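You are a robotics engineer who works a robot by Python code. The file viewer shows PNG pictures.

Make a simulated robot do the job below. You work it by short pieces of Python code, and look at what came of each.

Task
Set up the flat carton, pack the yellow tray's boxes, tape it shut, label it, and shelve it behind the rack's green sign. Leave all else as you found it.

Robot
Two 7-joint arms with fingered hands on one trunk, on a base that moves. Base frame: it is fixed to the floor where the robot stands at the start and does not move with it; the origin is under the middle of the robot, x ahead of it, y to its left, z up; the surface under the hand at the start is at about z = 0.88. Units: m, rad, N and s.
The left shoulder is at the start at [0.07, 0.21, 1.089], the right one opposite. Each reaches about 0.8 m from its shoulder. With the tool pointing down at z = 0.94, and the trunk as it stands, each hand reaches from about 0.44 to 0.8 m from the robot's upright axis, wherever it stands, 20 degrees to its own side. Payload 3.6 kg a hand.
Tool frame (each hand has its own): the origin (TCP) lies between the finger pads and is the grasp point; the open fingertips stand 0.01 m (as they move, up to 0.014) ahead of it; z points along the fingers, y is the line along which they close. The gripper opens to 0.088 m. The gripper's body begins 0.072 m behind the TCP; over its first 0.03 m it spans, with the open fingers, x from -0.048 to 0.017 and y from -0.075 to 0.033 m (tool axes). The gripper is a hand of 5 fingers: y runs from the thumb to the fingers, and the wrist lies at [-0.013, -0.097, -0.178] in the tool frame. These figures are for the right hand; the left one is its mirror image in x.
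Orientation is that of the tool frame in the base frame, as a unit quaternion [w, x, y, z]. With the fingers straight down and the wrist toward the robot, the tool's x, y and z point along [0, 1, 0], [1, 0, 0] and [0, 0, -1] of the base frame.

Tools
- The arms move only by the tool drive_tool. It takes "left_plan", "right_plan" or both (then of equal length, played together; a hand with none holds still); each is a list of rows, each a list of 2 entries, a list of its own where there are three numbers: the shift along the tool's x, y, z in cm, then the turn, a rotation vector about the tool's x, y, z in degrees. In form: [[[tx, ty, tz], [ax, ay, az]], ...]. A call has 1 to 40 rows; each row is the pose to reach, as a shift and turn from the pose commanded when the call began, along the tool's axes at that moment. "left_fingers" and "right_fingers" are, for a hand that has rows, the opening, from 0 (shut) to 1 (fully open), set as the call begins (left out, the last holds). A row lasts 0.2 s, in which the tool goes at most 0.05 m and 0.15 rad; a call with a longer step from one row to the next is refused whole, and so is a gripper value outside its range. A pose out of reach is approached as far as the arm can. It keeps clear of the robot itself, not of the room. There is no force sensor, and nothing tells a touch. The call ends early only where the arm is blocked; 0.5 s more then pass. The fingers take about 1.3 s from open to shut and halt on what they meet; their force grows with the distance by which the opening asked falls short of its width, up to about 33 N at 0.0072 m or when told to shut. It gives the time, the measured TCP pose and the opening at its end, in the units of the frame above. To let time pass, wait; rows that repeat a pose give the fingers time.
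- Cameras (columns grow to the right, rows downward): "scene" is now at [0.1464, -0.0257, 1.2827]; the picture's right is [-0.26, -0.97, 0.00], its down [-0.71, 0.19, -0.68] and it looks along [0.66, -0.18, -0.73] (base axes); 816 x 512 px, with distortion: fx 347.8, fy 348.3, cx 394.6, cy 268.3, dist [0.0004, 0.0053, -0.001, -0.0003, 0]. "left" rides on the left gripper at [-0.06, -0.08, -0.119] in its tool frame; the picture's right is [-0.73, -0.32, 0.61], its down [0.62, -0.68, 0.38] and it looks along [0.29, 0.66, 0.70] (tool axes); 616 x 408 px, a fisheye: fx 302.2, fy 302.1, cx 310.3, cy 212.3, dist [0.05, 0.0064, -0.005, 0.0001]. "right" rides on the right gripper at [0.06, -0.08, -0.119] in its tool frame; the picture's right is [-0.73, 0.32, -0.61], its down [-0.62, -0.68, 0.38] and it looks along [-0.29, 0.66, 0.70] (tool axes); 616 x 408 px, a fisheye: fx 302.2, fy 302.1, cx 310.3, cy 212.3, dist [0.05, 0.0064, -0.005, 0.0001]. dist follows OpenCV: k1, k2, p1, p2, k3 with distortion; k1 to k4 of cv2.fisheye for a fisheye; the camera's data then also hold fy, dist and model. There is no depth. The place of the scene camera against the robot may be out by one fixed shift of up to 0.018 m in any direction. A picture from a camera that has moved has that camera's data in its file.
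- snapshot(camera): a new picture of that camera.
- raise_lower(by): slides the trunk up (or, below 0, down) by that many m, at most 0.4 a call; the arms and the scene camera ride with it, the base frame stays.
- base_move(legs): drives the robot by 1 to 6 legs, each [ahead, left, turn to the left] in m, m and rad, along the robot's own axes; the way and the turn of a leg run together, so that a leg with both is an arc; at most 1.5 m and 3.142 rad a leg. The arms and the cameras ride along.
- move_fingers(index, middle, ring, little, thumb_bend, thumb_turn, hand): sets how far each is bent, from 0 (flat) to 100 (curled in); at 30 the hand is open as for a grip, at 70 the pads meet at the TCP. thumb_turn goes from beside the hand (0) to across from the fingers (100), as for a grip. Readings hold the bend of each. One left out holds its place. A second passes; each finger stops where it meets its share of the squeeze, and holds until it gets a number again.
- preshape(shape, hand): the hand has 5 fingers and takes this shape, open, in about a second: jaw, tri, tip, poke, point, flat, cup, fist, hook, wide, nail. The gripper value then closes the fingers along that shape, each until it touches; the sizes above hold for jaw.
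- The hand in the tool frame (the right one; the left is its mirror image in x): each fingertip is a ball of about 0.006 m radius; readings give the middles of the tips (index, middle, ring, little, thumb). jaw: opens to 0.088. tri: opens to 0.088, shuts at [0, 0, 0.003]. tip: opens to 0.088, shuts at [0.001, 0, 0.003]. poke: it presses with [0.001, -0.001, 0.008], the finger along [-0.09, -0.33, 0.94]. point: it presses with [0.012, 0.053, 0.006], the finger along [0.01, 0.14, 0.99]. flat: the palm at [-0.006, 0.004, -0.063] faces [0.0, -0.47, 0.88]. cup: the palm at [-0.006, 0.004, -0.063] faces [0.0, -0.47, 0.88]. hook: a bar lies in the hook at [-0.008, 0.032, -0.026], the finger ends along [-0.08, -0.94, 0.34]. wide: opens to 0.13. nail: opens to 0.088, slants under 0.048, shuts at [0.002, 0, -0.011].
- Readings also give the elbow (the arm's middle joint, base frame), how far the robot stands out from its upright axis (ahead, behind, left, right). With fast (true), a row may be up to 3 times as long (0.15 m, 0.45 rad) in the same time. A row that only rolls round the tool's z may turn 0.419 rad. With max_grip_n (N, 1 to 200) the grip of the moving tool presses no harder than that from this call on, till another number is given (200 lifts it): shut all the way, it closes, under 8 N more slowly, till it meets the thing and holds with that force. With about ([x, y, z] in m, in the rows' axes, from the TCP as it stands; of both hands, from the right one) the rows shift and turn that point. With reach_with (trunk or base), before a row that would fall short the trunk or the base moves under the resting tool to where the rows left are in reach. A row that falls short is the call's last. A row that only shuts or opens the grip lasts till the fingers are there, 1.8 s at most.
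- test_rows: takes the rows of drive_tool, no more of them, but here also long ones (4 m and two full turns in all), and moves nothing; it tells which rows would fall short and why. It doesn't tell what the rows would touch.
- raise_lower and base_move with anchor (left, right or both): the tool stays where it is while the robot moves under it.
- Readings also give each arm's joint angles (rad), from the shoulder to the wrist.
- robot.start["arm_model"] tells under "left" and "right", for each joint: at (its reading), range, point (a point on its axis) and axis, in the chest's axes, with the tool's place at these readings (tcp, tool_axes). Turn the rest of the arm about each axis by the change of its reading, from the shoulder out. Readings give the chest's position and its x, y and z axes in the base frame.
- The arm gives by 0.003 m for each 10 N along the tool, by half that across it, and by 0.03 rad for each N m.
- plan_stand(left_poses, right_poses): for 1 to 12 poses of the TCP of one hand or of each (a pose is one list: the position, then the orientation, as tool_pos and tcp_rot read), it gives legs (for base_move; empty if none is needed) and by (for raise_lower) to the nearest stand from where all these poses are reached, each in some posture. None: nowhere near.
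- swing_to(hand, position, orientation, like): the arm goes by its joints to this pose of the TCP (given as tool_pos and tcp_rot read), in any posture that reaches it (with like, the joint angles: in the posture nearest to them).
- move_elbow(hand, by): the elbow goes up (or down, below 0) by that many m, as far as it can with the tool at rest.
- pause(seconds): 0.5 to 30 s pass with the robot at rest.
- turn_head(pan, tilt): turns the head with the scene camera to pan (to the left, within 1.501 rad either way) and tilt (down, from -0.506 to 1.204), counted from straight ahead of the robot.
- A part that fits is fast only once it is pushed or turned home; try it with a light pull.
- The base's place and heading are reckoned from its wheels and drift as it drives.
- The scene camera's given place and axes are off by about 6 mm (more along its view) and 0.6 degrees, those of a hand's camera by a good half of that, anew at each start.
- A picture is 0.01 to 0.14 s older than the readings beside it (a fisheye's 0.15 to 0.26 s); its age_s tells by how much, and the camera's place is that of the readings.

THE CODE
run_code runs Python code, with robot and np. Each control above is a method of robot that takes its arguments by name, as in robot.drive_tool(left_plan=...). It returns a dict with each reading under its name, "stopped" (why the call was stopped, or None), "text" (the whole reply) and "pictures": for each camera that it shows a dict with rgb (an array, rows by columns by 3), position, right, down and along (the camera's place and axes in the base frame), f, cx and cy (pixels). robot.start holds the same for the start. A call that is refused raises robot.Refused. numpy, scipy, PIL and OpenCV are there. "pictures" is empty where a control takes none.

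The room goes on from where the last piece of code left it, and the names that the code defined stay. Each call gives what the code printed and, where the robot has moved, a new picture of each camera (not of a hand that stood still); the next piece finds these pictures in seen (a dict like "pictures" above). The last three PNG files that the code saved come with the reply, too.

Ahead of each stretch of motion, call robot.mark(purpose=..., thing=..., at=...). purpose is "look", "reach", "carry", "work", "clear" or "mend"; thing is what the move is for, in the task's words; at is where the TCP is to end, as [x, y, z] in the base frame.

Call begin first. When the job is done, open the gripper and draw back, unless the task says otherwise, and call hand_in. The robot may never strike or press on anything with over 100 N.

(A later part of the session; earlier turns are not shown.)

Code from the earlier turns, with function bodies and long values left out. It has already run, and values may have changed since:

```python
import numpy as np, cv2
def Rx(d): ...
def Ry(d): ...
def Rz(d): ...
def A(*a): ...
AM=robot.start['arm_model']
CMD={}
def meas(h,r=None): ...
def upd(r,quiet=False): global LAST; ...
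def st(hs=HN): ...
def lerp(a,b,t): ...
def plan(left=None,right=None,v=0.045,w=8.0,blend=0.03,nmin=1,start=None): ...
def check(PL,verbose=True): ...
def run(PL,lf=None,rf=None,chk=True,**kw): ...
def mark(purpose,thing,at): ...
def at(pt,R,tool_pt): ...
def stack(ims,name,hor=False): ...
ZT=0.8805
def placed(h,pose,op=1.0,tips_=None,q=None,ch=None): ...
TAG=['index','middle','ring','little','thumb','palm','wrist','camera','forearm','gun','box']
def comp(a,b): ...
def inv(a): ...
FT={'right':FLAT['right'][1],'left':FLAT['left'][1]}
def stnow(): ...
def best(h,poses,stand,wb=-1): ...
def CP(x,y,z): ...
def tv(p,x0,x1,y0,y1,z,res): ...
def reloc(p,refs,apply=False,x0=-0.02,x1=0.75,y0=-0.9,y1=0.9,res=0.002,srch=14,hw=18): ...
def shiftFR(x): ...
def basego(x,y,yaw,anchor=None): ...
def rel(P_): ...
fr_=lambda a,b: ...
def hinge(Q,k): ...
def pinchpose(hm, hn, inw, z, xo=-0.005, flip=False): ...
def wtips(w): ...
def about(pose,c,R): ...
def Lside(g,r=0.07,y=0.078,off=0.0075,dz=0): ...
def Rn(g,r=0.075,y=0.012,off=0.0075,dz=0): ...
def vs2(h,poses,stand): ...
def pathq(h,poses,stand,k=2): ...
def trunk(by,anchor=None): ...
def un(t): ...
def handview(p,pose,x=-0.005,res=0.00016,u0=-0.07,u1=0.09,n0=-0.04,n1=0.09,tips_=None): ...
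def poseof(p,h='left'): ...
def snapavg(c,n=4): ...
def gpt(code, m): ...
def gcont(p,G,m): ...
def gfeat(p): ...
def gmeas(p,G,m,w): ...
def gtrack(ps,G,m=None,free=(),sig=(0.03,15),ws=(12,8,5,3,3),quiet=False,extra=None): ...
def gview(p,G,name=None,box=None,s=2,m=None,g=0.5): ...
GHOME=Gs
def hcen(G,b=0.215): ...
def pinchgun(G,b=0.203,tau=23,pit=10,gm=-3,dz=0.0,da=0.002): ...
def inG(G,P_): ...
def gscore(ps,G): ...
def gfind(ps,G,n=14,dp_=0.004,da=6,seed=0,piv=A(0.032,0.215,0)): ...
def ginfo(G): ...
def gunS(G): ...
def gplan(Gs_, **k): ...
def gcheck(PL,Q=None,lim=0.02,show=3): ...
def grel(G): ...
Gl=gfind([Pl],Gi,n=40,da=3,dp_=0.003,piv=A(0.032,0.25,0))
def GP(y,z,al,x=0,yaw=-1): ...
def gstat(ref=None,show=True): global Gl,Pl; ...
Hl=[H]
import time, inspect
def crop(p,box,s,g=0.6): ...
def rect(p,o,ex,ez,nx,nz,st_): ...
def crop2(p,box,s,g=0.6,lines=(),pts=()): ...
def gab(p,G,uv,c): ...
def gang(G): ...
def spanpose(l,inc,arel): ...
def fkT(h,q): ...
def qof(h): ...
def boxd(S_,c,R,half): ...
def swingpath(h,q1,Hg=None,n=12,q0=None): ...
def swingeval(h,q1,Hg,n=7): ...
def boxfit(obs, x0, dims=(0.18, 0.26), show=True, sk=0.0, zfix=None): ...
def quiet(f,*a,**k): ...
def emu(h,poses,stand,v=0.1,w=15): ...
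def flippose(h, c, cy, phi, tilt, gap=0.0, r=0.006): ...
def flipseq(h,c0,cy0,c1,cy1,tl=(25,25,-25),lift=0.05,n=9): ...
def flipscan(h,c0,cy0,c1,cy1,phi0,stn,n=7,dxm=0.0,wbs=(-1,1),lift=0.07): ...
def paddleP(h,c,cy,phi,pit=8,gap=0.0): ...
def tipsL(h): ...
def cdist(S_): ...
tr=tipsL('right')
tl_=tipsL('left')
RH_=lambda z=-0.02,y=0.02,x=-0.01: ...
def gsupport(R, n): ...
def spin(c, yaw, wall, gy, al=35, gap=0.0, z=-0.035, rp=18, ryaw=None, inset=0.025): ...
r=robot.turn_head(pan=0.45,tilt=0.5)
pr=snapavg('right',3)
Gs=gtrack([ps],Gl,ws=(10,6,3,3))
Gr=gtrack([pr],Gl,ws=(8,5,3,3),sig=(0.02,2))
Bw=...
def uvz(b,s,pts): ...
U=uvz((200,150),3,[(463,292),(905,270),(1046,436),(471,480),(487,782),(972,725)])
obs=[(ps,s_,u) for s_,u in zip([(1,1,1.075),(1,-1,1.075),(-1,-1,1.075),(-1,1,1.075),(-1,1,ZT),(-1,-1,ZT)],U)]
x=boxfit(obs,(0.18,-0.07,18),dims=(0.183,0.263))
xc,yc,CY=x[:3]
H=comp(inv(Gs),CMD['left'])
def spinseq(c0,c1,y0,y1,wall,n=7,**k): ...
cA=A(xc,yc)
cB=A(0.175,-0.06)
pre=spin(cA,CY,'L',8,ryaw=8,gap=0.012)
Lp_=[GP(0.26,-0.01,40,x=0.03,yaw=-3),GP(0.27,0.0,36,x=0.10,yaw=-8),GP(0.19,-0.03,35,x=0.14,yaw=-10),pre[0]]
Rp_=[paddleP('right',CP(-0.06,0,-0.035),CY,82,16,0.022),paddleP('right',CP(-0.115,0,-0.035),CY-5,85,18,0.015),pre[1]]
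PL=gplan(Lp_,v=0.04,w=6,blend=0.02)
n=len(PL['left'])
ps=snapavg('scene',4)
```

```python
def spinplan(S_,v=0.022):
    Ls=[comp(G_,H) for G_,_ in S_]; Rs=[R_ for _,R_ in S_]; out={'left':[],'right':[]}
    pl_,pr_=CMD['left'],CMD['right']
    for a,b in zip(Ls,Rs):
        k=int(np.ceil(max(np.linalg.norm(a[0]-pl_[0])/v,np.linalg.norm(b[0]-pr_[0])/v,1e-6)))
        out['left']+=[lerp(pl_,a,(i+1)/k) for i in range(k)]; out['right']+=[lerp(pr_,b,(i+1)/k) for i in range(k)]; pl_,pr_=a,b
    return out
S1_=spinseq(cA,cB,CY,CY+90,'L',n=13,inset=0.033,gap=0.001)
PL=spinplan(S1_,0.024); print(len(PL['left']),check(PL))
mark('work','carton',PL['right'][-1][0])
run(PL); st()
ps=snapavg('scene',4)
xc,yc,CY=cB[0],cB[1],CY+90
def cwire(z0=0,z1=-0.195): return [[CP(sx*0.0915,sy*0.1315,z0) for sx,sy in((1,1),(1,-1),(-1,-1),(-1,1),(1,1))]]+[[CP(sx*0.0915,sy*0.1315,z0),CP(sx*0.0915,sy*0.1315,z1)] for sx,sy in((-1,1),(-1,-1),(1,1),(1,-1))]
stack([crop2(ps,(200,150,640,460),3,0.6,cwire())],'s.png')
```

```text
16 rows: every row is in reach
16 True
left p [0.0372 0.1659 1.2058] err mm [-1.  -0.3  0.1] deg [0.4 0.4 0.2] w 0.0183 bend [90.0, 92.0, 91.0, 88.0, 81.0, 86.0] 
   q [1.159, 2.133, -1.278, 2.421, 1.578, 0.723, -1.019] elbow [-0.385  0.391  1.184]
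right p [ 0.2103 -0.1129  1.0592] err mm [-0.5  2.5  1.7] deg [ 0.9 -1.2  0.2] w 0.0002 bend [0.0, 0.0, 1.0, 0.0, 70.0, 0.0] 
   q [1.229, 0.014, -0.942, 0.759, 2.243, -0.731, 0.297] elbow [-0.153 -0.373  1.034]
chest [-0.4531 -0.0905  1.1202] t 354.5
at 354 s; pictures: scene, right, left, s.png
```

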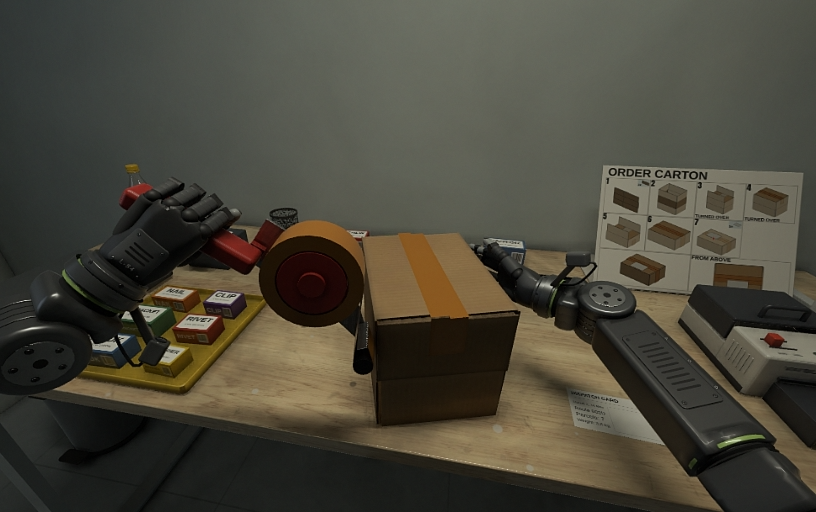

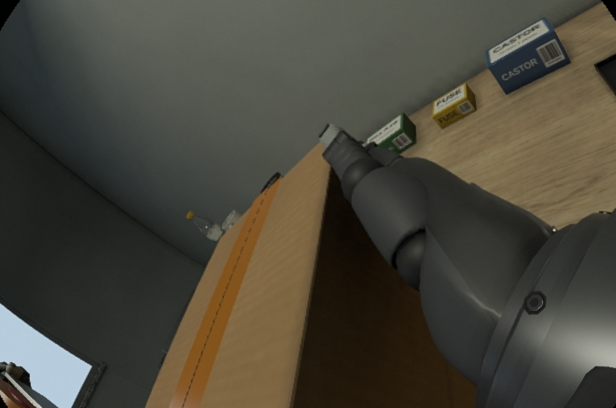

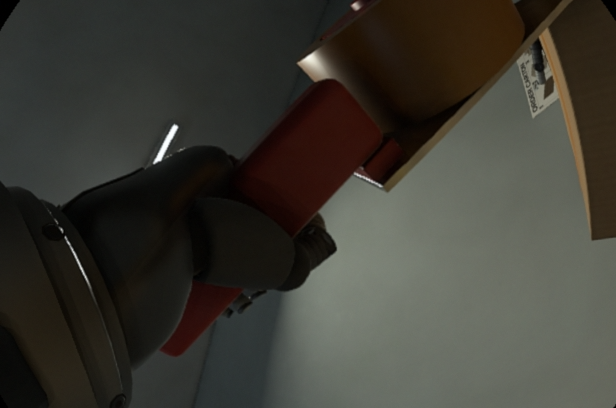

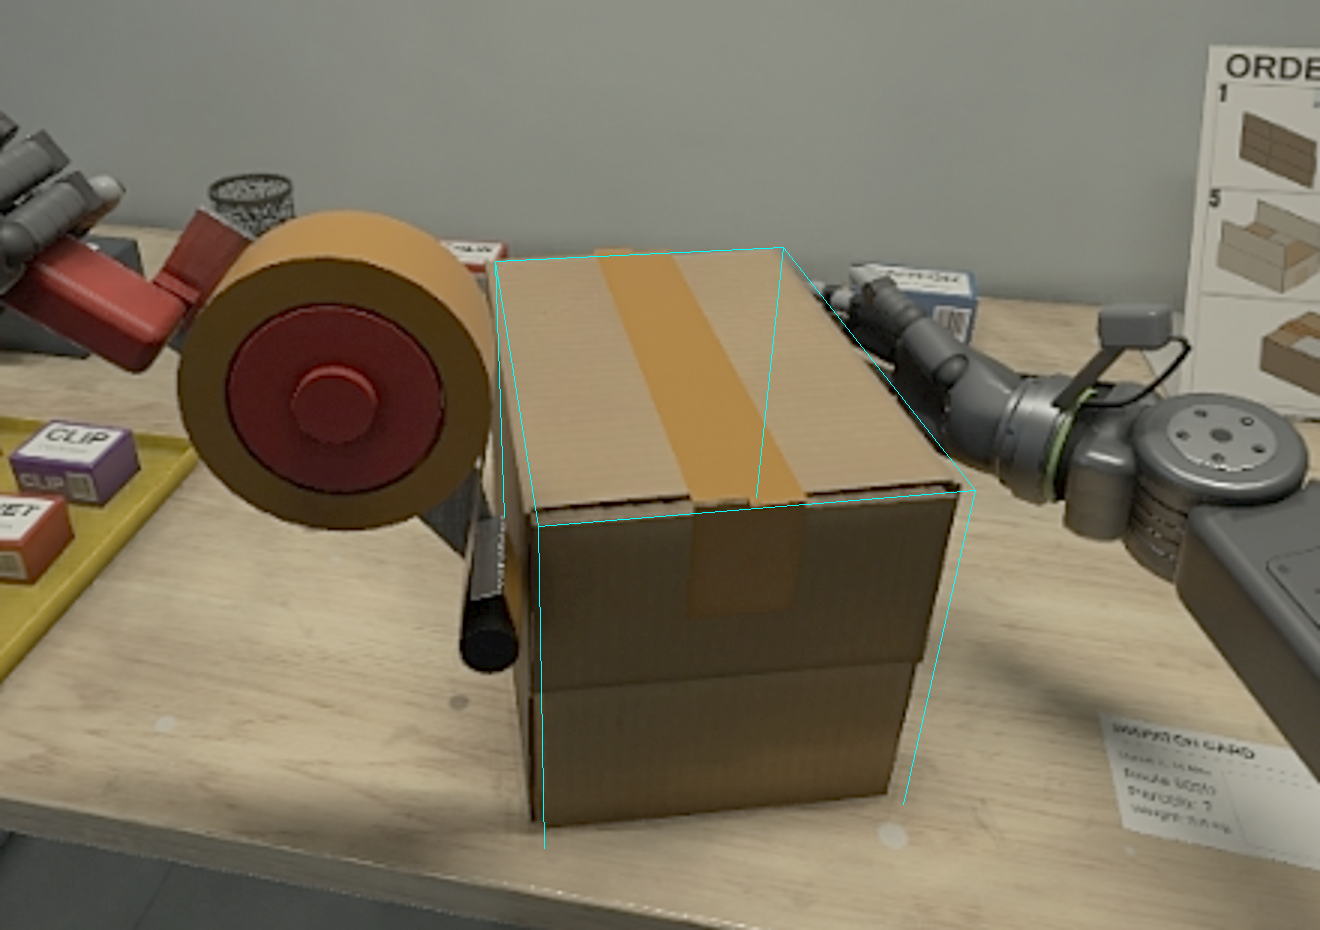

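```python
U=uvz((200,150),3,[(487,259),(780,246),(958,487),(530,517),(533,826),(890,792)])
obs=[(ps,s_,u) for s_,u in zip([(1,-1,1.075),(-1,-1,1.075),(-1,1,1.075),(1,1,1.075),(1,1,ZT),(-1,1,ZT)],U)]
x=boxfit(obs,(xc,yc,CY),dims=(0.183,0.263),sk=-1); xc,yc,CY=x[:3]
cA=A(xc,yc); cB=A(0.18,-0.075)
S2_=spinseq(cA,cB,CY,198.5,'E',n=13,inset=0.028,gap=0.001); pre=spin(cA,CY,'E',8,ryaw=8,gap=0.012,inset=0.028)
Gc=comp(CMD['left'],inv(H)); Rc_=CMD['right']; ex=Rz(CY)@A(1,0,0); ey=Rz(CY)@A(0,1,0)
def tipw(P_,h='right'): return P_[0]+P_[1]@FT[h]
Lp_=[(Gc[0]+0.02*ex-0.03*ey,Gc[1]),(CP(0.135,-0.15,-0.035),pre[0][1]),(CP(0.10,-0.178,-0.035),pre[0][1]),pre[0]]
Rp_=[at(tipw(Rc_)-0.018*ex+0.03*ey,Rc_[1],FT['right']),at(CP(-0.118,0.125,-0.035),pre[1][1],FT['right']),at(CP(-0.10,0.156,-0.035),pre[1][1],FT['right']),pre[1]]
PL=gplan(Lp_,v=0.04,w=6,blend=0.015); n=len(PL['left']); PL['right']=plan(right=Rp_,nmin=n,blend=0.012)['right']
if len(PL['right'])>n: n=len(PL['right']); PL['left']=gplan(Lp_,v=0.04,w=6,blend=0.015,nmin=n)['left']
print(n,len(PL['right']),check(PL))
for a,b in zip(PL['left'],PL['right']): print(cdist(np.vstack([placed('left',a,0,tl_),gunS(comp(a,inv(H)))])),cdist(placed('right',b,1,tr)))
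```

```text
[  0.1823  -0.0543 108.4438  -0.9436] res [ 1.1 -0.8 -1.2 -0.4  0.4 -1.2 -1.1 -1.5  0.5  1.6  0.5  1.   0. ]
11 rows: every row is in reach
11 11 True
(0.011, 'gun', 1.029) (0.014, 'middle', 1.001)
(0.021, 'gun', 1.029) (0.024, 'middle', 1.001)
(0.022, 'gun', 1.029) (0.024, 'middle', 1.001)
(0.024, 'gun', 1.029) (0.024, 'middle', 1.001)
(0.026, 'gun', 1.029) (0.023, 'middle', 1.001)
(0.027, 'gun', 1.029) (0.023, 'middle', 1.001)
(0.029, 'gun', 1.029) (0.023, 'middle', 1.001)
(0.034, 'gun', 1.029) (0.019, 'middle', 1.001)
(0.022, 'gun', 1.029) (0.017, 'middle', 1.001)
(0.016, 'gun', 1.029) (0.013, 'middle', 1.001)
(0.012, 'gun', 1.029) (0.011, 'middle', 1.001)
at 354 s; pictures: scene
```

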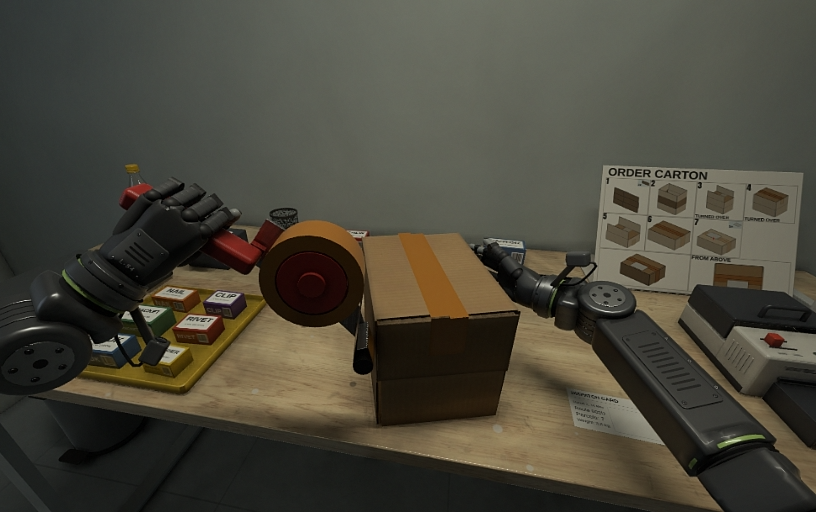

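```python
mark('reach','carton',PL['right'][-1][0])
run(PL)
PL=spinplan(S2_,0.024); ok=check(PL)
if ok:
    mark('work','carton',PL['right'][-1][0]); run(PL); st()
    xc,yc,CY=cB[0],cB[1],18.5
ps=snapavg('scene',4)
stack([crop2(ps,(200,150,640,460),3,0.6,cwire())],'s.png')
```

```text
16 rows: every row is in reach
left p [0.0642 0.2005 1.2056] err mm [ 0.6  0.3 -0.1] deg [ 0.4  0.3 -0.2] w 0.0195 bend [91.0, 92.0, 91.0, 88.0, 81.0, 87.0] 
   q [1.042, 2.11, -1.223, 2.26, 1.456, 0.801, -0.846] elbow [-0.368  0.388  1.196]
right p [ 0.1948 -0.1778  1.0566] err mm [-0.6  1.6 -0.9] deg [ 1.1 -0.9 -0.1] w 0.0002 bend [0.0, 0.0, 0.0, 0.0, 70.0, 0.0] 
   q [1.18, 0.182, -0.916, 0.906, 2.25, -0.782, 0.332] elbow [-0.172 -0.423  1.021]
chest [-0.4538 -0.0916  1.1214] t 361.7
at 362 s; pictures: scene, right, left, s.png
```

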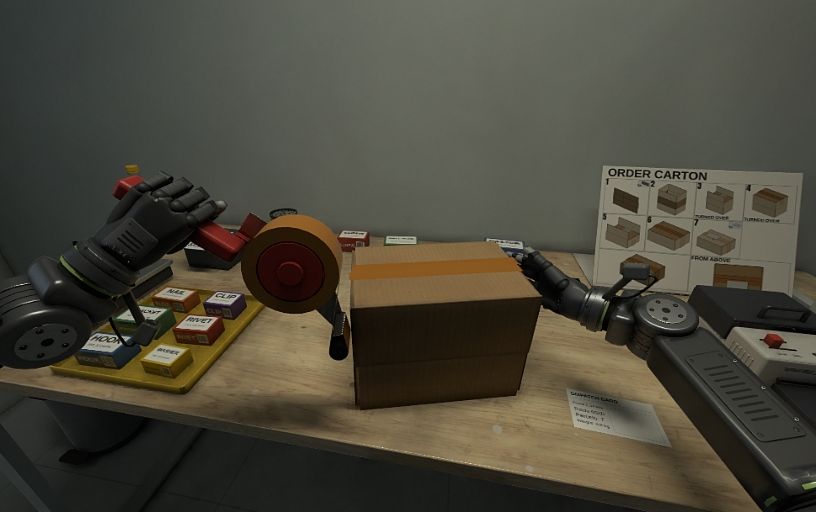

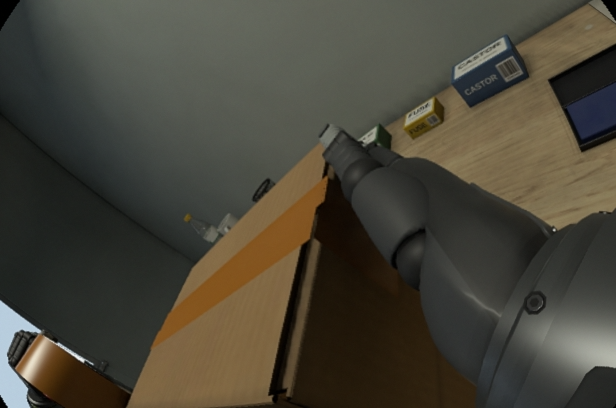

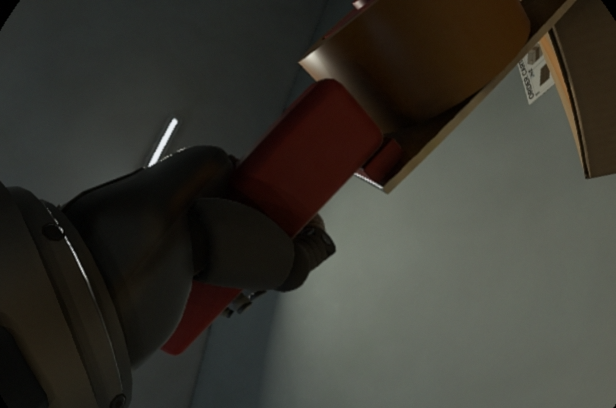

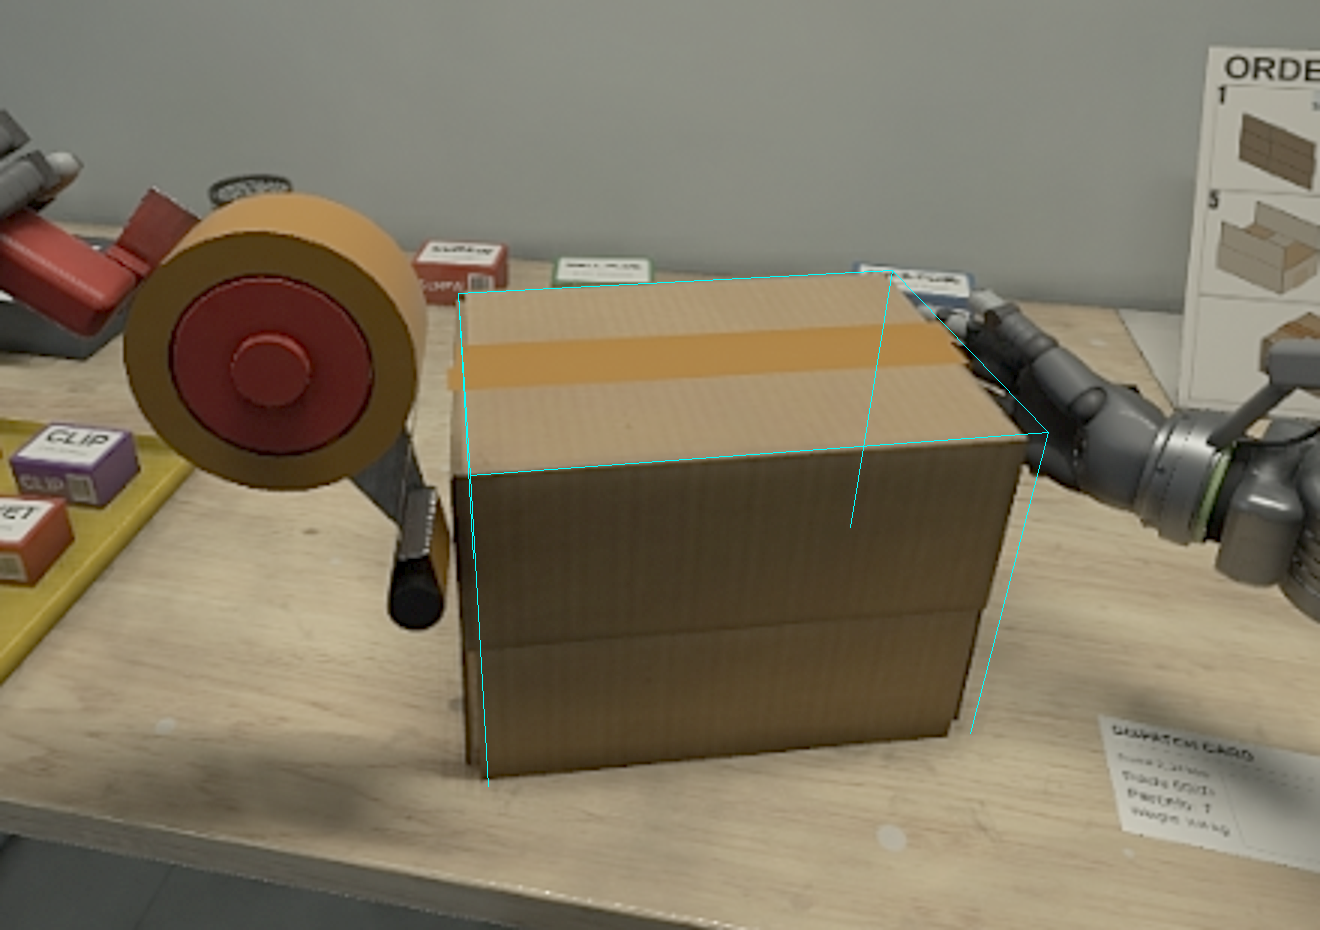

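```python
U=uvz((200,150),3,[(456,293),(888,270),(1034,438),(456,476),(474,778),(957,735)])
obs=[(ps,s_,u) for s_,u in zip([(1,1,1.075),(1,-1,1.075),(-1,-1,1.075),(-1,1,1.075),(-1,1,ZT),(-1,-1,ZT)],U)]
x=boxfit(obs,(0.18,-0.07,18),dims=(0.183,0.263),sk=-1); xc,yc,CY=x[:3]
gstat(); Gs=gtrack([ps],Gl,ws=(10,6,3,3)); print(rel(Gs[0]),gang(Gs),gang(Gl)); ginfo(Gl)
H=comp(inv(Gs),CMD['left']); print('right tip',rel(tipw(meas('right'))))
W_=[GP(0.158,-0.025,20,x=-0.04,yaw=-2),GP(0.156,-0.012,1,x=0,yaw=-1.5)]
PL=gplan(W_+[GP(0.134,-0.015,1,x=0,yaw=-1.5),GP(0.134,-0.035,2,x=0,yaw=-1.5)],v=0.03,w=7,blend=0.005); print(check(PL))
P_=PL['left'][-1]; print('cam',(P_[0]+P_[1]@A(-0.066,-0.088,-0.128)).round(3),'wrist',(P_[0]+P_[1]@AM['left']['wt']).round(3))
```

```text
[ 0.1809 -0.0702 17.5979 -0.7331] res [-0.3 -0.3  0.4  0.8 -0.1 -0.9 -0.4 -1.2  0.2  1.2  0.3  0.1  0.1]
cmd [-0.0959  0.14   -0.0355] arm [-0.0961  0.1417 -0.0367] seen [-0.0966  0.1495 -0.0453] wrist deg [ 0.5  0.2 -0.2] grip deg [1.3 5.2 3. ] score 45
gun n [216] med 0.4 p [0.0407 0.0429 1.0308] rot [ 38.7 -78.6 -19.5] {}
[-0.0995  0.1502 -0.0452] [38.4  2.9 -3.6] [36.5  5.5 -1.7]
hand in gun: p [ 0.0581  0.2243 -0.0458] yaw,tau,pit [-15.4   0.1  24.8]
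[[ 0.0035  0.23   -0.0192]
 [ 0.0019  0.2423 -0.0189]
 [ 0.0033  0.2517 -0.0188]
 [ 0.0076  0.2607 -0.018 ]
 [ 0.0283  0.2098 -0.0296]]
handle centre in tool [[-0.0305, 0.002, -0.0495], [-0.0016, -0.0052, -0.0529], [0.0274, -0.0124, -0.0562]]
right tip [ 0.0636 -0.1394 -0.0347]
9 rows: left hand would fall short: row 9 (row 9: joint 3, 6 at its end (1 is at the shoulder); short by 0.01 m and 0.0 rad; another posture of the arm reaches the last pose; with reach_with the robot looks for a place from which the rows are in reach)
False
cam [0.052 0.234 0.955] wrist [-0.011  0.302  0.95 ]
at 362 s; pictures: scene
```

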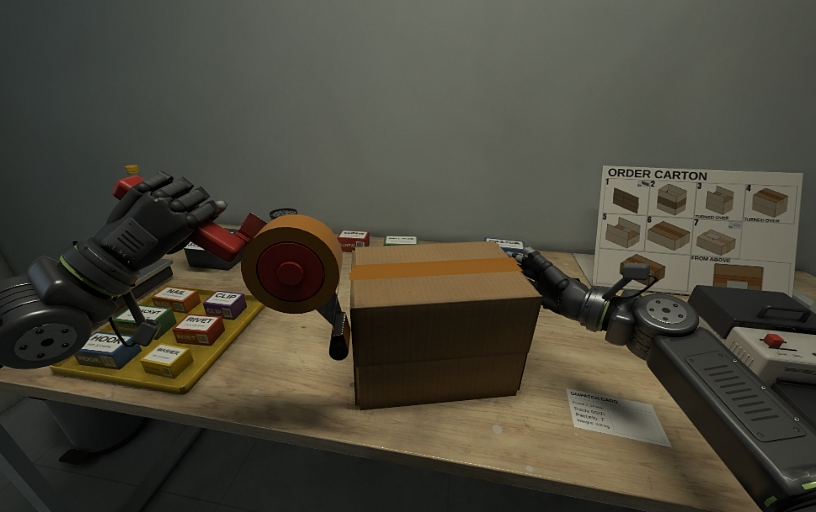

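```python
def GQ(y,z,al,x=0,yaw=-1.5,ro=0): return (CP(x,y,z),Rz(CY+yaw)@Ry(ro)@Rx(al)@Ry(-90))
W_=[GQ(0.160,-0.028,22,x=-0.05,ro=3),GQ(0.155,-0.016,6,x=0,ro=3)]
PLt=gplan(W_+[GQ(0.134,-0.016,6,ro=3),GQ(0.132,-0.036,7,ro=3)],v=0.03,w=7,blend=0.005); ok=check(PLt)
P_=PLt['left'][-1]; print('cam',(P_[0]+P_[1]@A(-0.066,-0.088,-0.128)).round(3),'wrist',(P_[0]+P_[1]@AM['left']['wt']).round(3))
if ok:
    PL=gplan(W_,v=0.03,w=7,blend=0.01); n=len(PL['left'])
    RS=paddleP('right',CP(0,0,-0.03),CY,80,15,0.007)
    PL['right']=plan(right=[paddleP('right',CP(0.035,0,-0.032),CY,82,16,0.016),RS],nmin=n,blend=0.01)['right']
    print(n,len(PL['right']))
    mark('reach','tape leg on the carton end wall',PL['left'][-1][0]); run(PL); gstat(); st()
    ps=snapavg('scene',4); Gs=gtrack([ps],Gl,ws=(10,6,3,3)); print(rel(Gs[0]),gang(Gs))
    stack([crop2(ps,(200,150,640,460),3,0.6,cwire())],'s.png')
```

```text
8 rows: every row is in reach
cam [0.047 0.238 0.973] wrist [-0.016  0.306  0.977]
6 6
cmd [ 0.     0.155 -0.016] arm [-0.0016  0.156  -0.0195] seen [-0.0015  0.156  -0.0227] wrist deg [0.7 0.1 0. ] grip deg [-0.9  4.  -0. ] score 45
left p [0.1245 0.3033 1.1276] err mm [-1.5 -0.3 -0.8] deg [0.7 0.3 0. ] w 0.0191 bend [91.0, 92.0, 91.0, 88.0, 81.0, 87.0] 
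   q [1.063, 1.749, -1.559, 1.854, 1.635, 1.391, -0.719] elbow [-0.275  0.394  1.133]
right p [ 0.1341 -0.1899  1.0692] err mm [-1.7  2.7 -0.2] deg [ 1.1 -1.   0. ] w 0.0002 bend [0.0, 0.0, 0.0, 0.0, 70.0, 0.0] 
   q [1.155, 0.457, -1.042, 1.384, 2.135, -0.604, 0.709] elbow [-0.213 -0.493  1.019]
chest [-0.4535 -0.0916  1.1214] t 363.7
gun n [193] med 0.36 p [0.1322 0.0759 1.056 ] rot [ 17.  -84.7   7.4] {}
[-0.0022  0.154  -0.02  ] [ 6.8  3.7 -1.7]
at 364 s; pictures: scene, right, left, s.png
```

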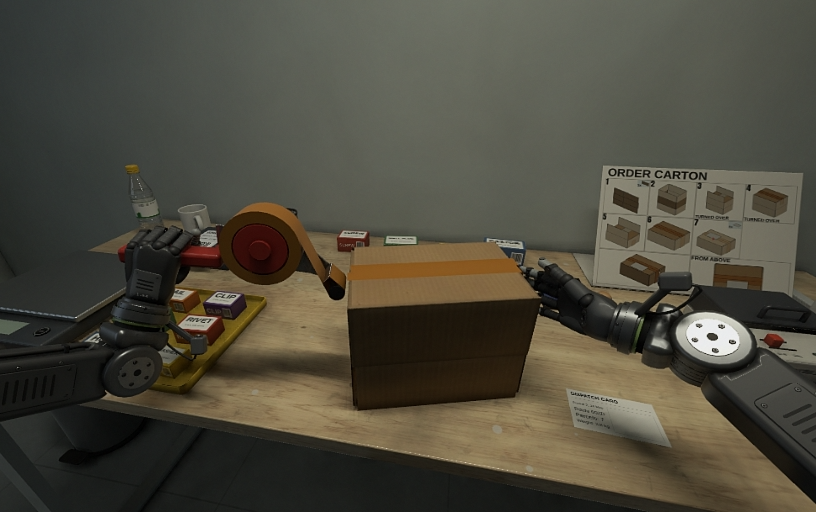

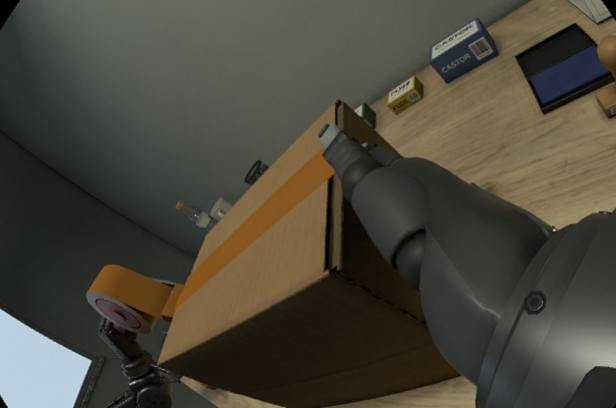

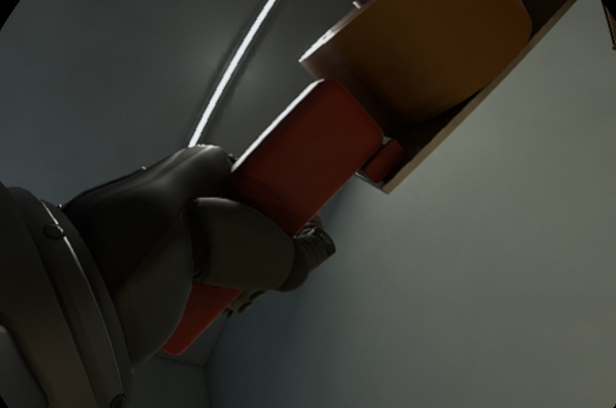

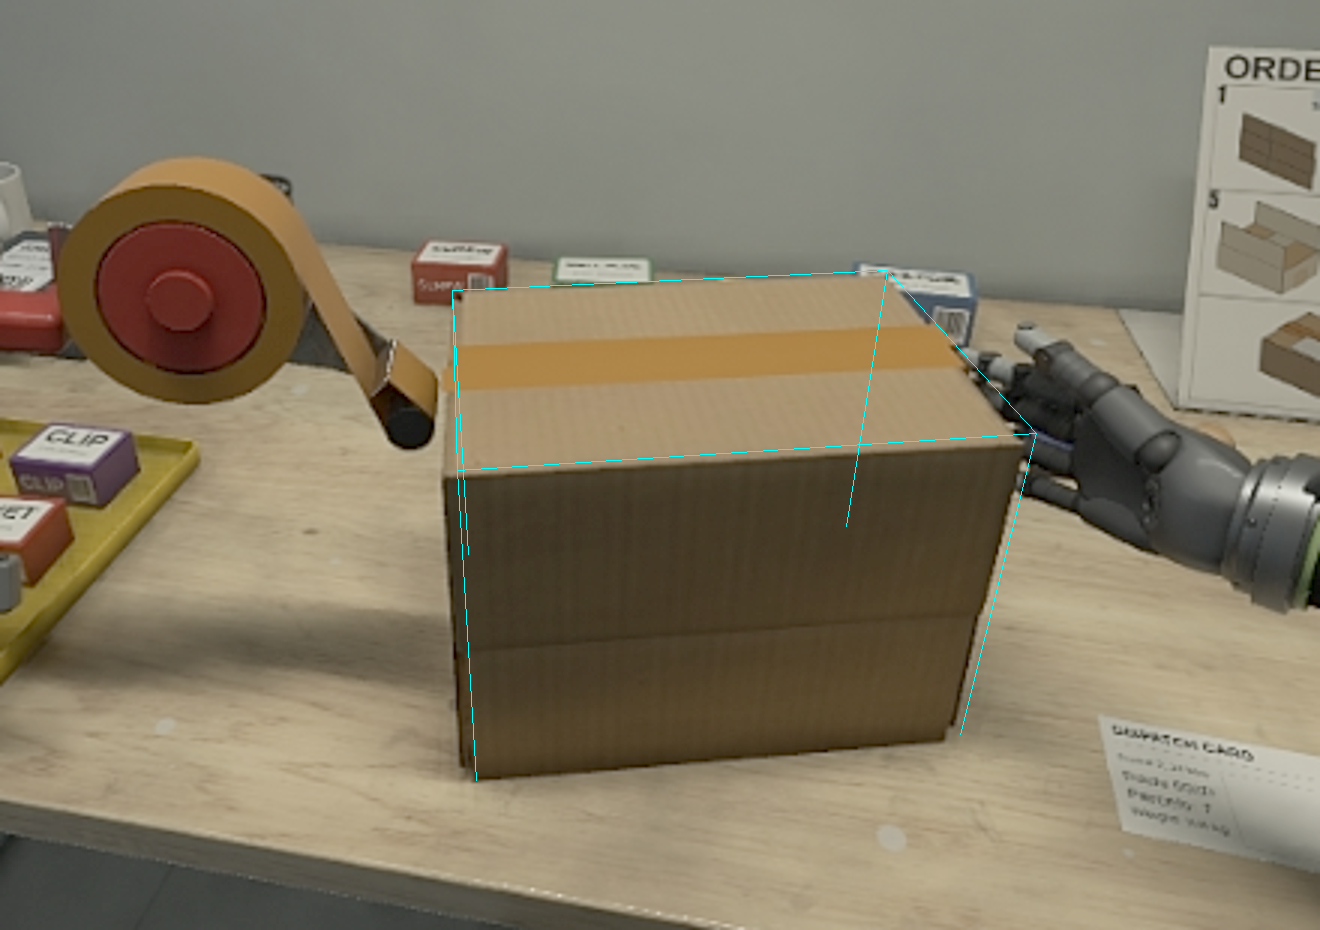

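```python
PL=gplan([GQ(0.140,-0.016,6,ro=3)],v=0.006,w=7,blend=0.005)
mark('work','tape leg on the carton end wall',PL['left'][-1][0]); run(PL); gstat(); st()
ps=snapavg('scene',4)
stack([crop2(ps,(290,230,390,330),8,0.6)],'s.png')
```

```text
cmd [ 0.     0.14  -0.016] arm [-0.0012  0.1421 -0.0193] seen [ 0.0113  0.1354 -0.0041] wrist deg [ 0.8  0.1 -0.2] grip deg [-5.4  0.1  2.1] score 45
left p [0.1299 0.2902 1.1279] err mm [-0.6  0.8 -0.5] deg [ 0.7  0.4 -0.2] w 0.0191 bend [91.0, 92.0, 91.0, 88.0, 81.0, 87.0] 
   q [1.065, 1.726, -1.548, 1.869, 1.642, 1.381, -0.756] elbow [-0.269  0.394  1.134]
right p [ 0.1357 -0.191   1.0692] err mm [-0.1  1.7 -0.2] deg [ 1.  -1.2 -0.6] w 0.0002 bend [0.0, 0.0, 0.0, 0.0, 70.0, 0.0] 
   q [1.157, 0.464, -1.045, 1.388, 2.129, -0.593, 0.716] elbow [-0.215 -0.493  1.02 ]
chest [-0.4536 -0.0915  1.1214] t 365.0
at 365 s; pictures: scene, left, s.png
```

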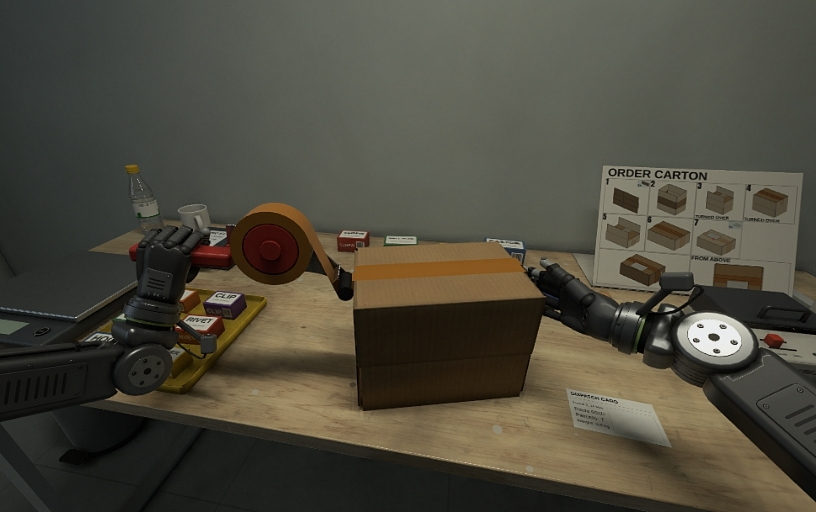

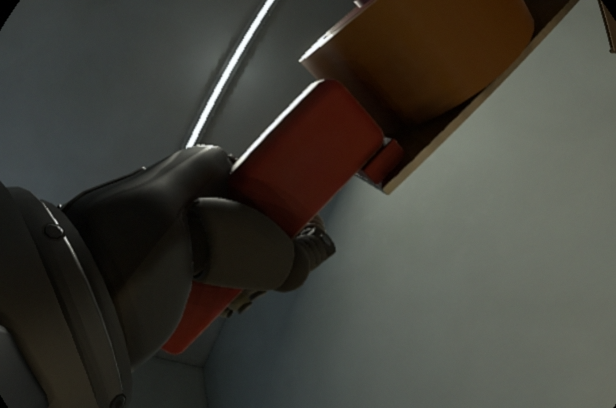

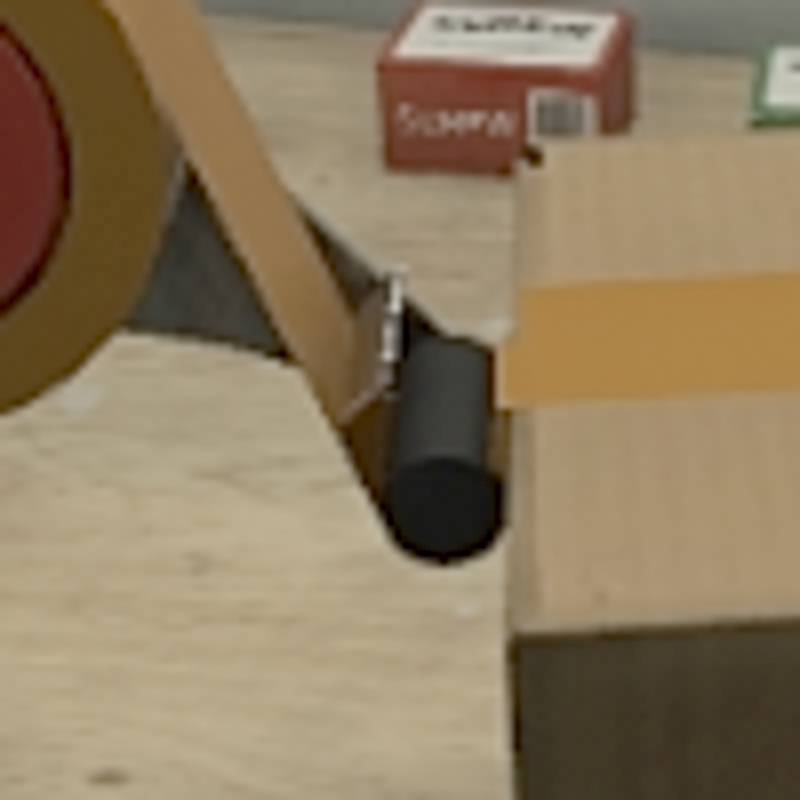

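```python
Hl[0]=comp(inv(comp(meas('left'),inv(H))),meas('left'))
PL=gplan([GQ(0.139,-0.044,10,ro=3)],v=0.008,w=7,blend=0.005); print(check(PL))
mark('work','tape leg on the carton end wall',PL['left'][-1][0]); run(PL); st()
ps=snapavg('scene',4); Gs=gtrack([ps],comp(meas('left'),inv(H)),ws=(10,6,3,3)); print(rel(Gs[0]),gang(Gs))
stack([crop2(ps,(290,230,390,330),8,0.6)],'s.png')
```

```text
5 rows: every row is in reach
True
left p [0.1329 0.2838 1.1152] err mm [-0.2  0.4 -0.3] deg [ 0.7  0.5 -0.1] w 0.0191 bend [91.0, 92.0, 91.0, 88.0, 81.0, 87.0] 
   q [1.045, 1.717, -1.553, 1.847, 1.59, 1.358, -0.77] elbow [-0.265  0.392  1.129]
right p [ 0.1361 -0.1929  1.0684] err mm [ 0.3 -0.2 -1. ] deg [ 1.1 -1.1 -0.9] w 0.0002 bend [0.0, 0.0, 0.0, 0.0, 70.0, 0.0] 
   q [1.161, 0.468, -1.049, 1.391, 2.124, -0.588, 0.723] elbow [-0.212 -0.495  1.021]
chest [-0.4534 -0.0917  1.1214] t 366.6
gun n [188] med 0.41 p [0.1343 0.0623 1.0267] rot [ 20.1 -84.3   3.1] {}
[-0.0044  0.1404 -0.0493] [11.5  3.4 -2.3]
at 367 s; pictures: scene, left, s.png
```

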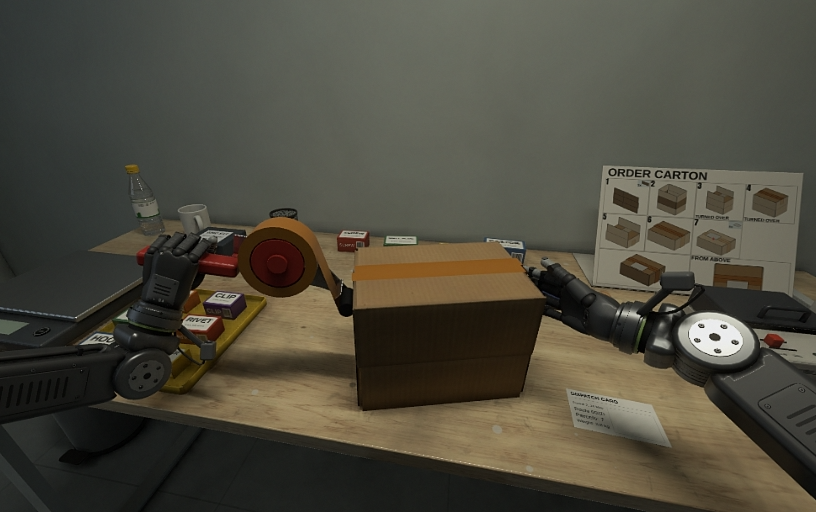

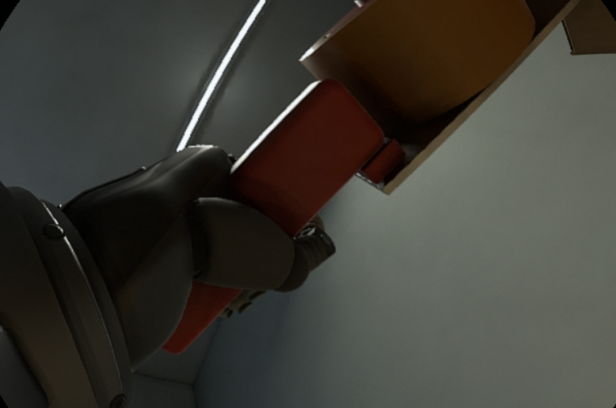

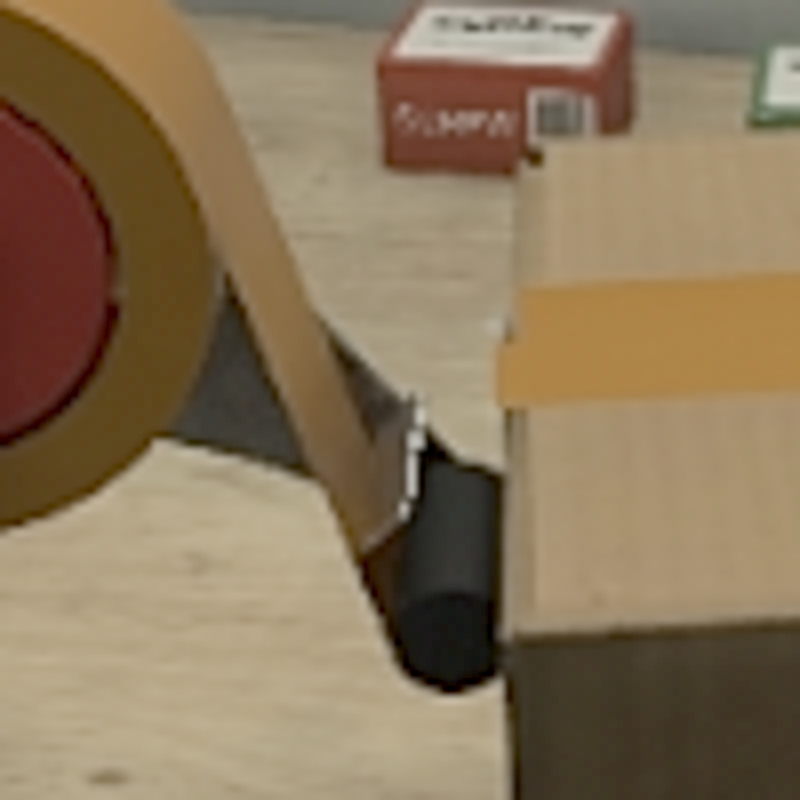

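```python
pl=snapavg('left',3); Gl=gfind([pl],Gs); print(rel(Gl[0]),gang(Gl),gscore([pl],Gl)); ginfo(Gl); ginfo(Gs)
Hs=comp(inv(Gs),meas('left')); tl_=tipsL('left')
S_=placed('left',Hs,0,tl_)
for t in range(8): m=S_[:,4]==t; i=(S_[m,2]-S_[m,3]).argmin(); print(TAG[t],S_[m][i].round(3))
print(GHOME, AM['left']['d4'][0])
def gflat(x,y,yaw=0,tilt=0,dz=0):
    R=Rz(yaw)@Rx(tilt); return (A(x,y,ZT+dz)-R@A(0,-0.0115,-0.03)*1+Rz(yaw)@A(0,-0.0115,0),R)
GPK=gflat(0.405,-0.075,0,7); PK_=comp(GPK,Hs); print(GPK[0],'wrist',(PK_[0]+PK_[1]@AM['left']['wt']).round(3))
for stn in [(-0.38,-0.05,-23,1.10),(-0.38,-0.05,-23,1.12),(-0.33,-0.13,-10,1.12),(-0.33,-0.10,-15,1.12),(-0.35,-0.08,-20,1.12),(-0.33,-0.13,-20,1.12)]:
    print(stn,[(best('left',[PK_],stn,wb)[1].round(2),best('left',[PK_],stn,wb)[0].round(2)) for wb in(-1,1)])
```

```text
gun n [67] med 0.49 p [0.1368 0.0638 1.0203] rot [ 20.1 -81.    2.1] {}
[-0.0015  0.1411 -0.0557] [12.7  6.6 -2.4] 41.36245267178036
hand in gun: p [ 0.0513  0.2301 -0.0427] yaw,tau,pit [-10.8  -1.4  24.4]
[[-0.0037  0.2333 -0.0159]
 [-0.0063  0.2454 -0.0153]
 [-0.0056  0.2549 -0.0149]
 [-0.002   0.2642 -0.0139]
 [ 0.0226  0.2154 -0.0268]]
handle centre in tool [[-0.0322, 0.0057, -0.0451], [-0.0028, 0.0002, -0.0468], [0.0267, -0.0052, -0.0485]]
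hand in gun: p [ 0.0473  0.2279 -0.0518] yaw,tau,pit [-12.1  -0.   21.5]
[[-0.0061  0.2319 -0.024 ]
 [-0.0084  0.2441 -0.0234]
 [-0.0075  0.2536 -0.0232]
 [-0.0037  0.2628 -0.0224]
 [ 0.0192  0.2133 -0.036 ]]
handle centre in tool [[-0.0305, 0.0103, -0.0517], [-0.0012, 0.0045, -0.054], [0.0281, -0.0014, -0.0562]]
index [ 0.039  0.228 -0.025  0.006  0.   ]
middle [ 0.048  0.238 -0.027  0.007  1.   ]
ring [ 0.038  0.251 -0.026  0.006  2.   ]
little [ 0.028  0.263 -0.022  0.006  3.   ]
thumb [ 0.038  0.218 -0.036  0.007  4.   ]
palm [0.032 0.227 0.015 0.015 5.   ]
wrist [-0.027  0.257  0.031  0.031  6.   ]
camera [-0.092  0.19   0.035  0.02   7.   ]
(array([ 0.4239, -0.0855,  0.9111]), array([[ 1.    ,  0.001 , -0.0031],
       [-0.0009,  1.    ,  0.0054],
       [ 0.0031, -0.0054,  1.    ]])) 0.5992633103685233
[ 0.405  -0.0787  0.9117] wrist [0.303 0.182 1.022]
(-0.38, -0.05, -23, 1.1) [(array([0.93]), array([[ 1.41,  1.02, -1.57,  1.04,  1.03, -0.48,  0.5 ]])), (array([0.52]), array([[ 1.65,  0.99, -2.02,  1.04, -2.01,  0.36, -2.48]]))]
(-0.38, -0.05, -23, 1.12) [(array([0.97]), array([[ 1.36,  1.  , -1.57,  1.01,  1.01, -0.44,  0.52]])), (array([0.55]), array([[ 1.6 ,  0.97, -2.01,  1.01, -2.06,  0.32, -2.43]]))]
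(-0.33, -0.13, -10, 1.12) [(array([0.97]), array([[ 1.38,  0.88, -1.57,  1.01,  1.17, -0.41,  0.3 ]])), (array([0.37]), array([[ 1.66,  0.82, -2.16,  1.01, -1.81,  0.22, -2.63]]))]
(-0.33, -0.1, -15, 1.12) [(array([0.96]), array([[ 1.36,  1.  , -1.57,  1.16,  0.96, -0.45,  0.55]])), (array([0.54]), array([[ 1.63,  0.97, -2.03,  1.16, -2.17,  0.32, -2.36]]))]
(-0.35, -0.08, -20, 1.12) [(array([0.96]), array([[ 1.36,  1.06, -1.57,  1.15,  0.95, -0.45,  0.58]])), (array([0.54]), array([[ 1.51,  1.05, -1.82,  1.15, -2.17,  0.39, -2.46]]))]
(-0.33, -0.13, -20, 1.12) [(array([0.99]), array([[ 1.34,  1.19, -1.57,  1.21,  1.06, -0.4 ,  0.46]])), (array([0.43]), array([[ 1.55,  1.18, -1.88,  1.21, -2.08,  0.33, -2.57]]))]
at 367 s; pictures: none, as the robot has not moved
```

```python
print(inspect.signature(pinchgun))
Hs=lerp(comp(inv(Gs),meas('left')),comp(inv(Gl),meas('left')),0.4)
for x_,y_,yw_ in [(0.35,0.0,0),(0.34,0.01,0),(0.36,0.0,5),(0.37,0.0,10),(0.35,0.02,10)]:
    G_=gflat(x_,y_,yw_,6); P1_=comp(G_,Hs); P2_=pinchgun(gflat(x_,y_,yw_,0),b=0.203,tau=23,pit=7,dz=0.0008)
    print((x_,y_,yw_),[(best('left',[P_],stnow(),-1)[1].round(2),best('left',[P_],stnow(),-1)[0][0,3].round(2)) for P_ in(P1_,P2_)],'wrist',(P1_[0]+P1_[1]@AM['left']['wt']).round(3),cdist(np.vstack([placed('left',P1_,0,tl_),gunS(G_)])))
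```

```text
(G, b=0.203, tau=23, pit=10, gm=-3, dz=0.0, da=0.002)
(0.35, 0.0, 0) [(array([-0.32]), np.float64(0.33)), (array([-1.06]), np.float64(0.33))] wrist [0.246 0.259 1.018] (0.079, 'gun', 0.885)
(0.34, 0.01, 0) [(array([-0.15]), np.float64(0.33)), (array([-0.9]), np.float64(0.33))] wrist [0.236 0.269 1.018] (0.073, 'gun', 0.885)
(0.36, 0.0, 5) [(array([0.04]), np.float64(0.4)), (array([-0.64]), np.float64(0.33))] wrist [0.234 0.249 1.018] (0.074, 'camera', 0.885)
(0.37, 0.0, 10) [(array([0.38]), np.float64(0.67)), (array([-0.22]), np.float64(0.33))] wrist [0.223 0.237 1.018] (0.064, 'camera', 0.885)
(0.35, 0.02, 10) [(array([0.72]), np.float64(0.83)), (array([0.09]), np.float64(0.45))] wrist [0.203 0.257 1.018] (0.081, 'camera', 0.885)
at 367 s; pictures: none, as the robot has not moved
```

```python
H=comp(inv(comp(meas('left'),inv(Hs))),CMD['left'])
PARK=(0.355,-0.008,10)
Ga=GQ(0.172,-0.035,14,ro=3); Gd=gflat(*PARK,6,0.022); Gb=lerp(Ga,Gd,0.45); Gb=(A(0.25,0.15,1.035),Gb[1]); Gc=lerp(Ga,Gd,0.85); Gc=(A(0.335,0.04,0.975),Gc[1])
PL=gplan([Ga,Gb,Gc,Gd],v=0.04,w=7.5,blend=0.03); n=len(PL['left'])
RB=paddleP('right',CP(0,0,-0.03),CY,80,15,0.03)
PL['right']=[lerp(CMD['right'],RB,min(1,(i+1)/3)) for i in range(n)]
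print(n,check(PL))
def obst(S_):
    o={}
    for nm,(c,h_) in dict(tray=(A(0.172,0.45,ZT+0.008),A(0.143,0.135,0.008)),boxes=(A(0.165,0.45,ZT+0.022),A(0.125,0.11,0.022))).items():
        d=boxd(S_,c,np.eye(3),h_); o[nm]=(round(float(d.min()),3),TAG[int(S_[d.argmin(),4])])
    return o
for a in PL['left']:
    S_=np.vstack([placed('left',a,0,tl_),gunS(comp(a,inv(H)))]); print(cdist(S_),obst(S_))
```

```text
14 rows: left hand would fall short: row 11, 12, 13, 14 (row 11: joint 3, 5 at its end (1 is at the shoulder); short by 0.012 m and 0.052 rad; another posture of the arm reaches the last pose; with reach_with the robot looks for a place from which the rows are in reach)
14 False
(0.016, 'gun', 0.952) {'tray': (0.068, 'wrist'), 'boxes': (0.051, 'wrist')}
(0.032, 'gun', 0.969) {'tray': (0.08, 'wrist'), 'boxes': (0.06, 'wrist')}
(0.035, 'gun', 0.979) {'tray': (0.085, 'wrist'), 'boxes': (0.061, 'wrist')}
(0.038, 'gun', 0.989) {'tray': (0.093, 'wrist'), 'boxes': (0.067, 'wrist')}
(0.041, 'gun', 0.998) {'tray': (0.102, 'camera'), 'boxes': (0.076, 'wrist')}
(0.046, 'gun', 1.005) {'tray': (0.108, 'camera'), 'boxes': (0.083, 'camera')}
(0.045, 'gun', 1.007) {'tray': (0.11, 'camera'), 'boxes': (0.087, 'camera')}
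(0.039, 'gun', 0.994) {'tray': (0.111, 'camera'), 'boxes': (0.093, 'camera')}
(0.048, 'gun', 0.98) {'tray': (0.115, 'camera'), 'boxes': (0.094, 'wrist')}
(0.059, 'gun', 0.967) {'tray': (0.105, 'thumb'), 'boxes': (0.086, 'thumb')}
(0.071, 'gun', 0.953) {'tray': (0.092, 'thumb'), 'boxes': (0.082, 'little')}
(0.078, 'gun', 0.933) {'tray': (0.081, 'little'), 'boxes': (0.075, 'gun')}
(0.062, 'camera', 0.916) {'tray': (0.072, 'gun'), 'boxes': (0.075, 'gun')}
(0.051, 'camera', 0.907) {'tray': (0.068, 'gun'), 'boxes': (0.079, 'gun')}
at 367 s; pictures: scene
```

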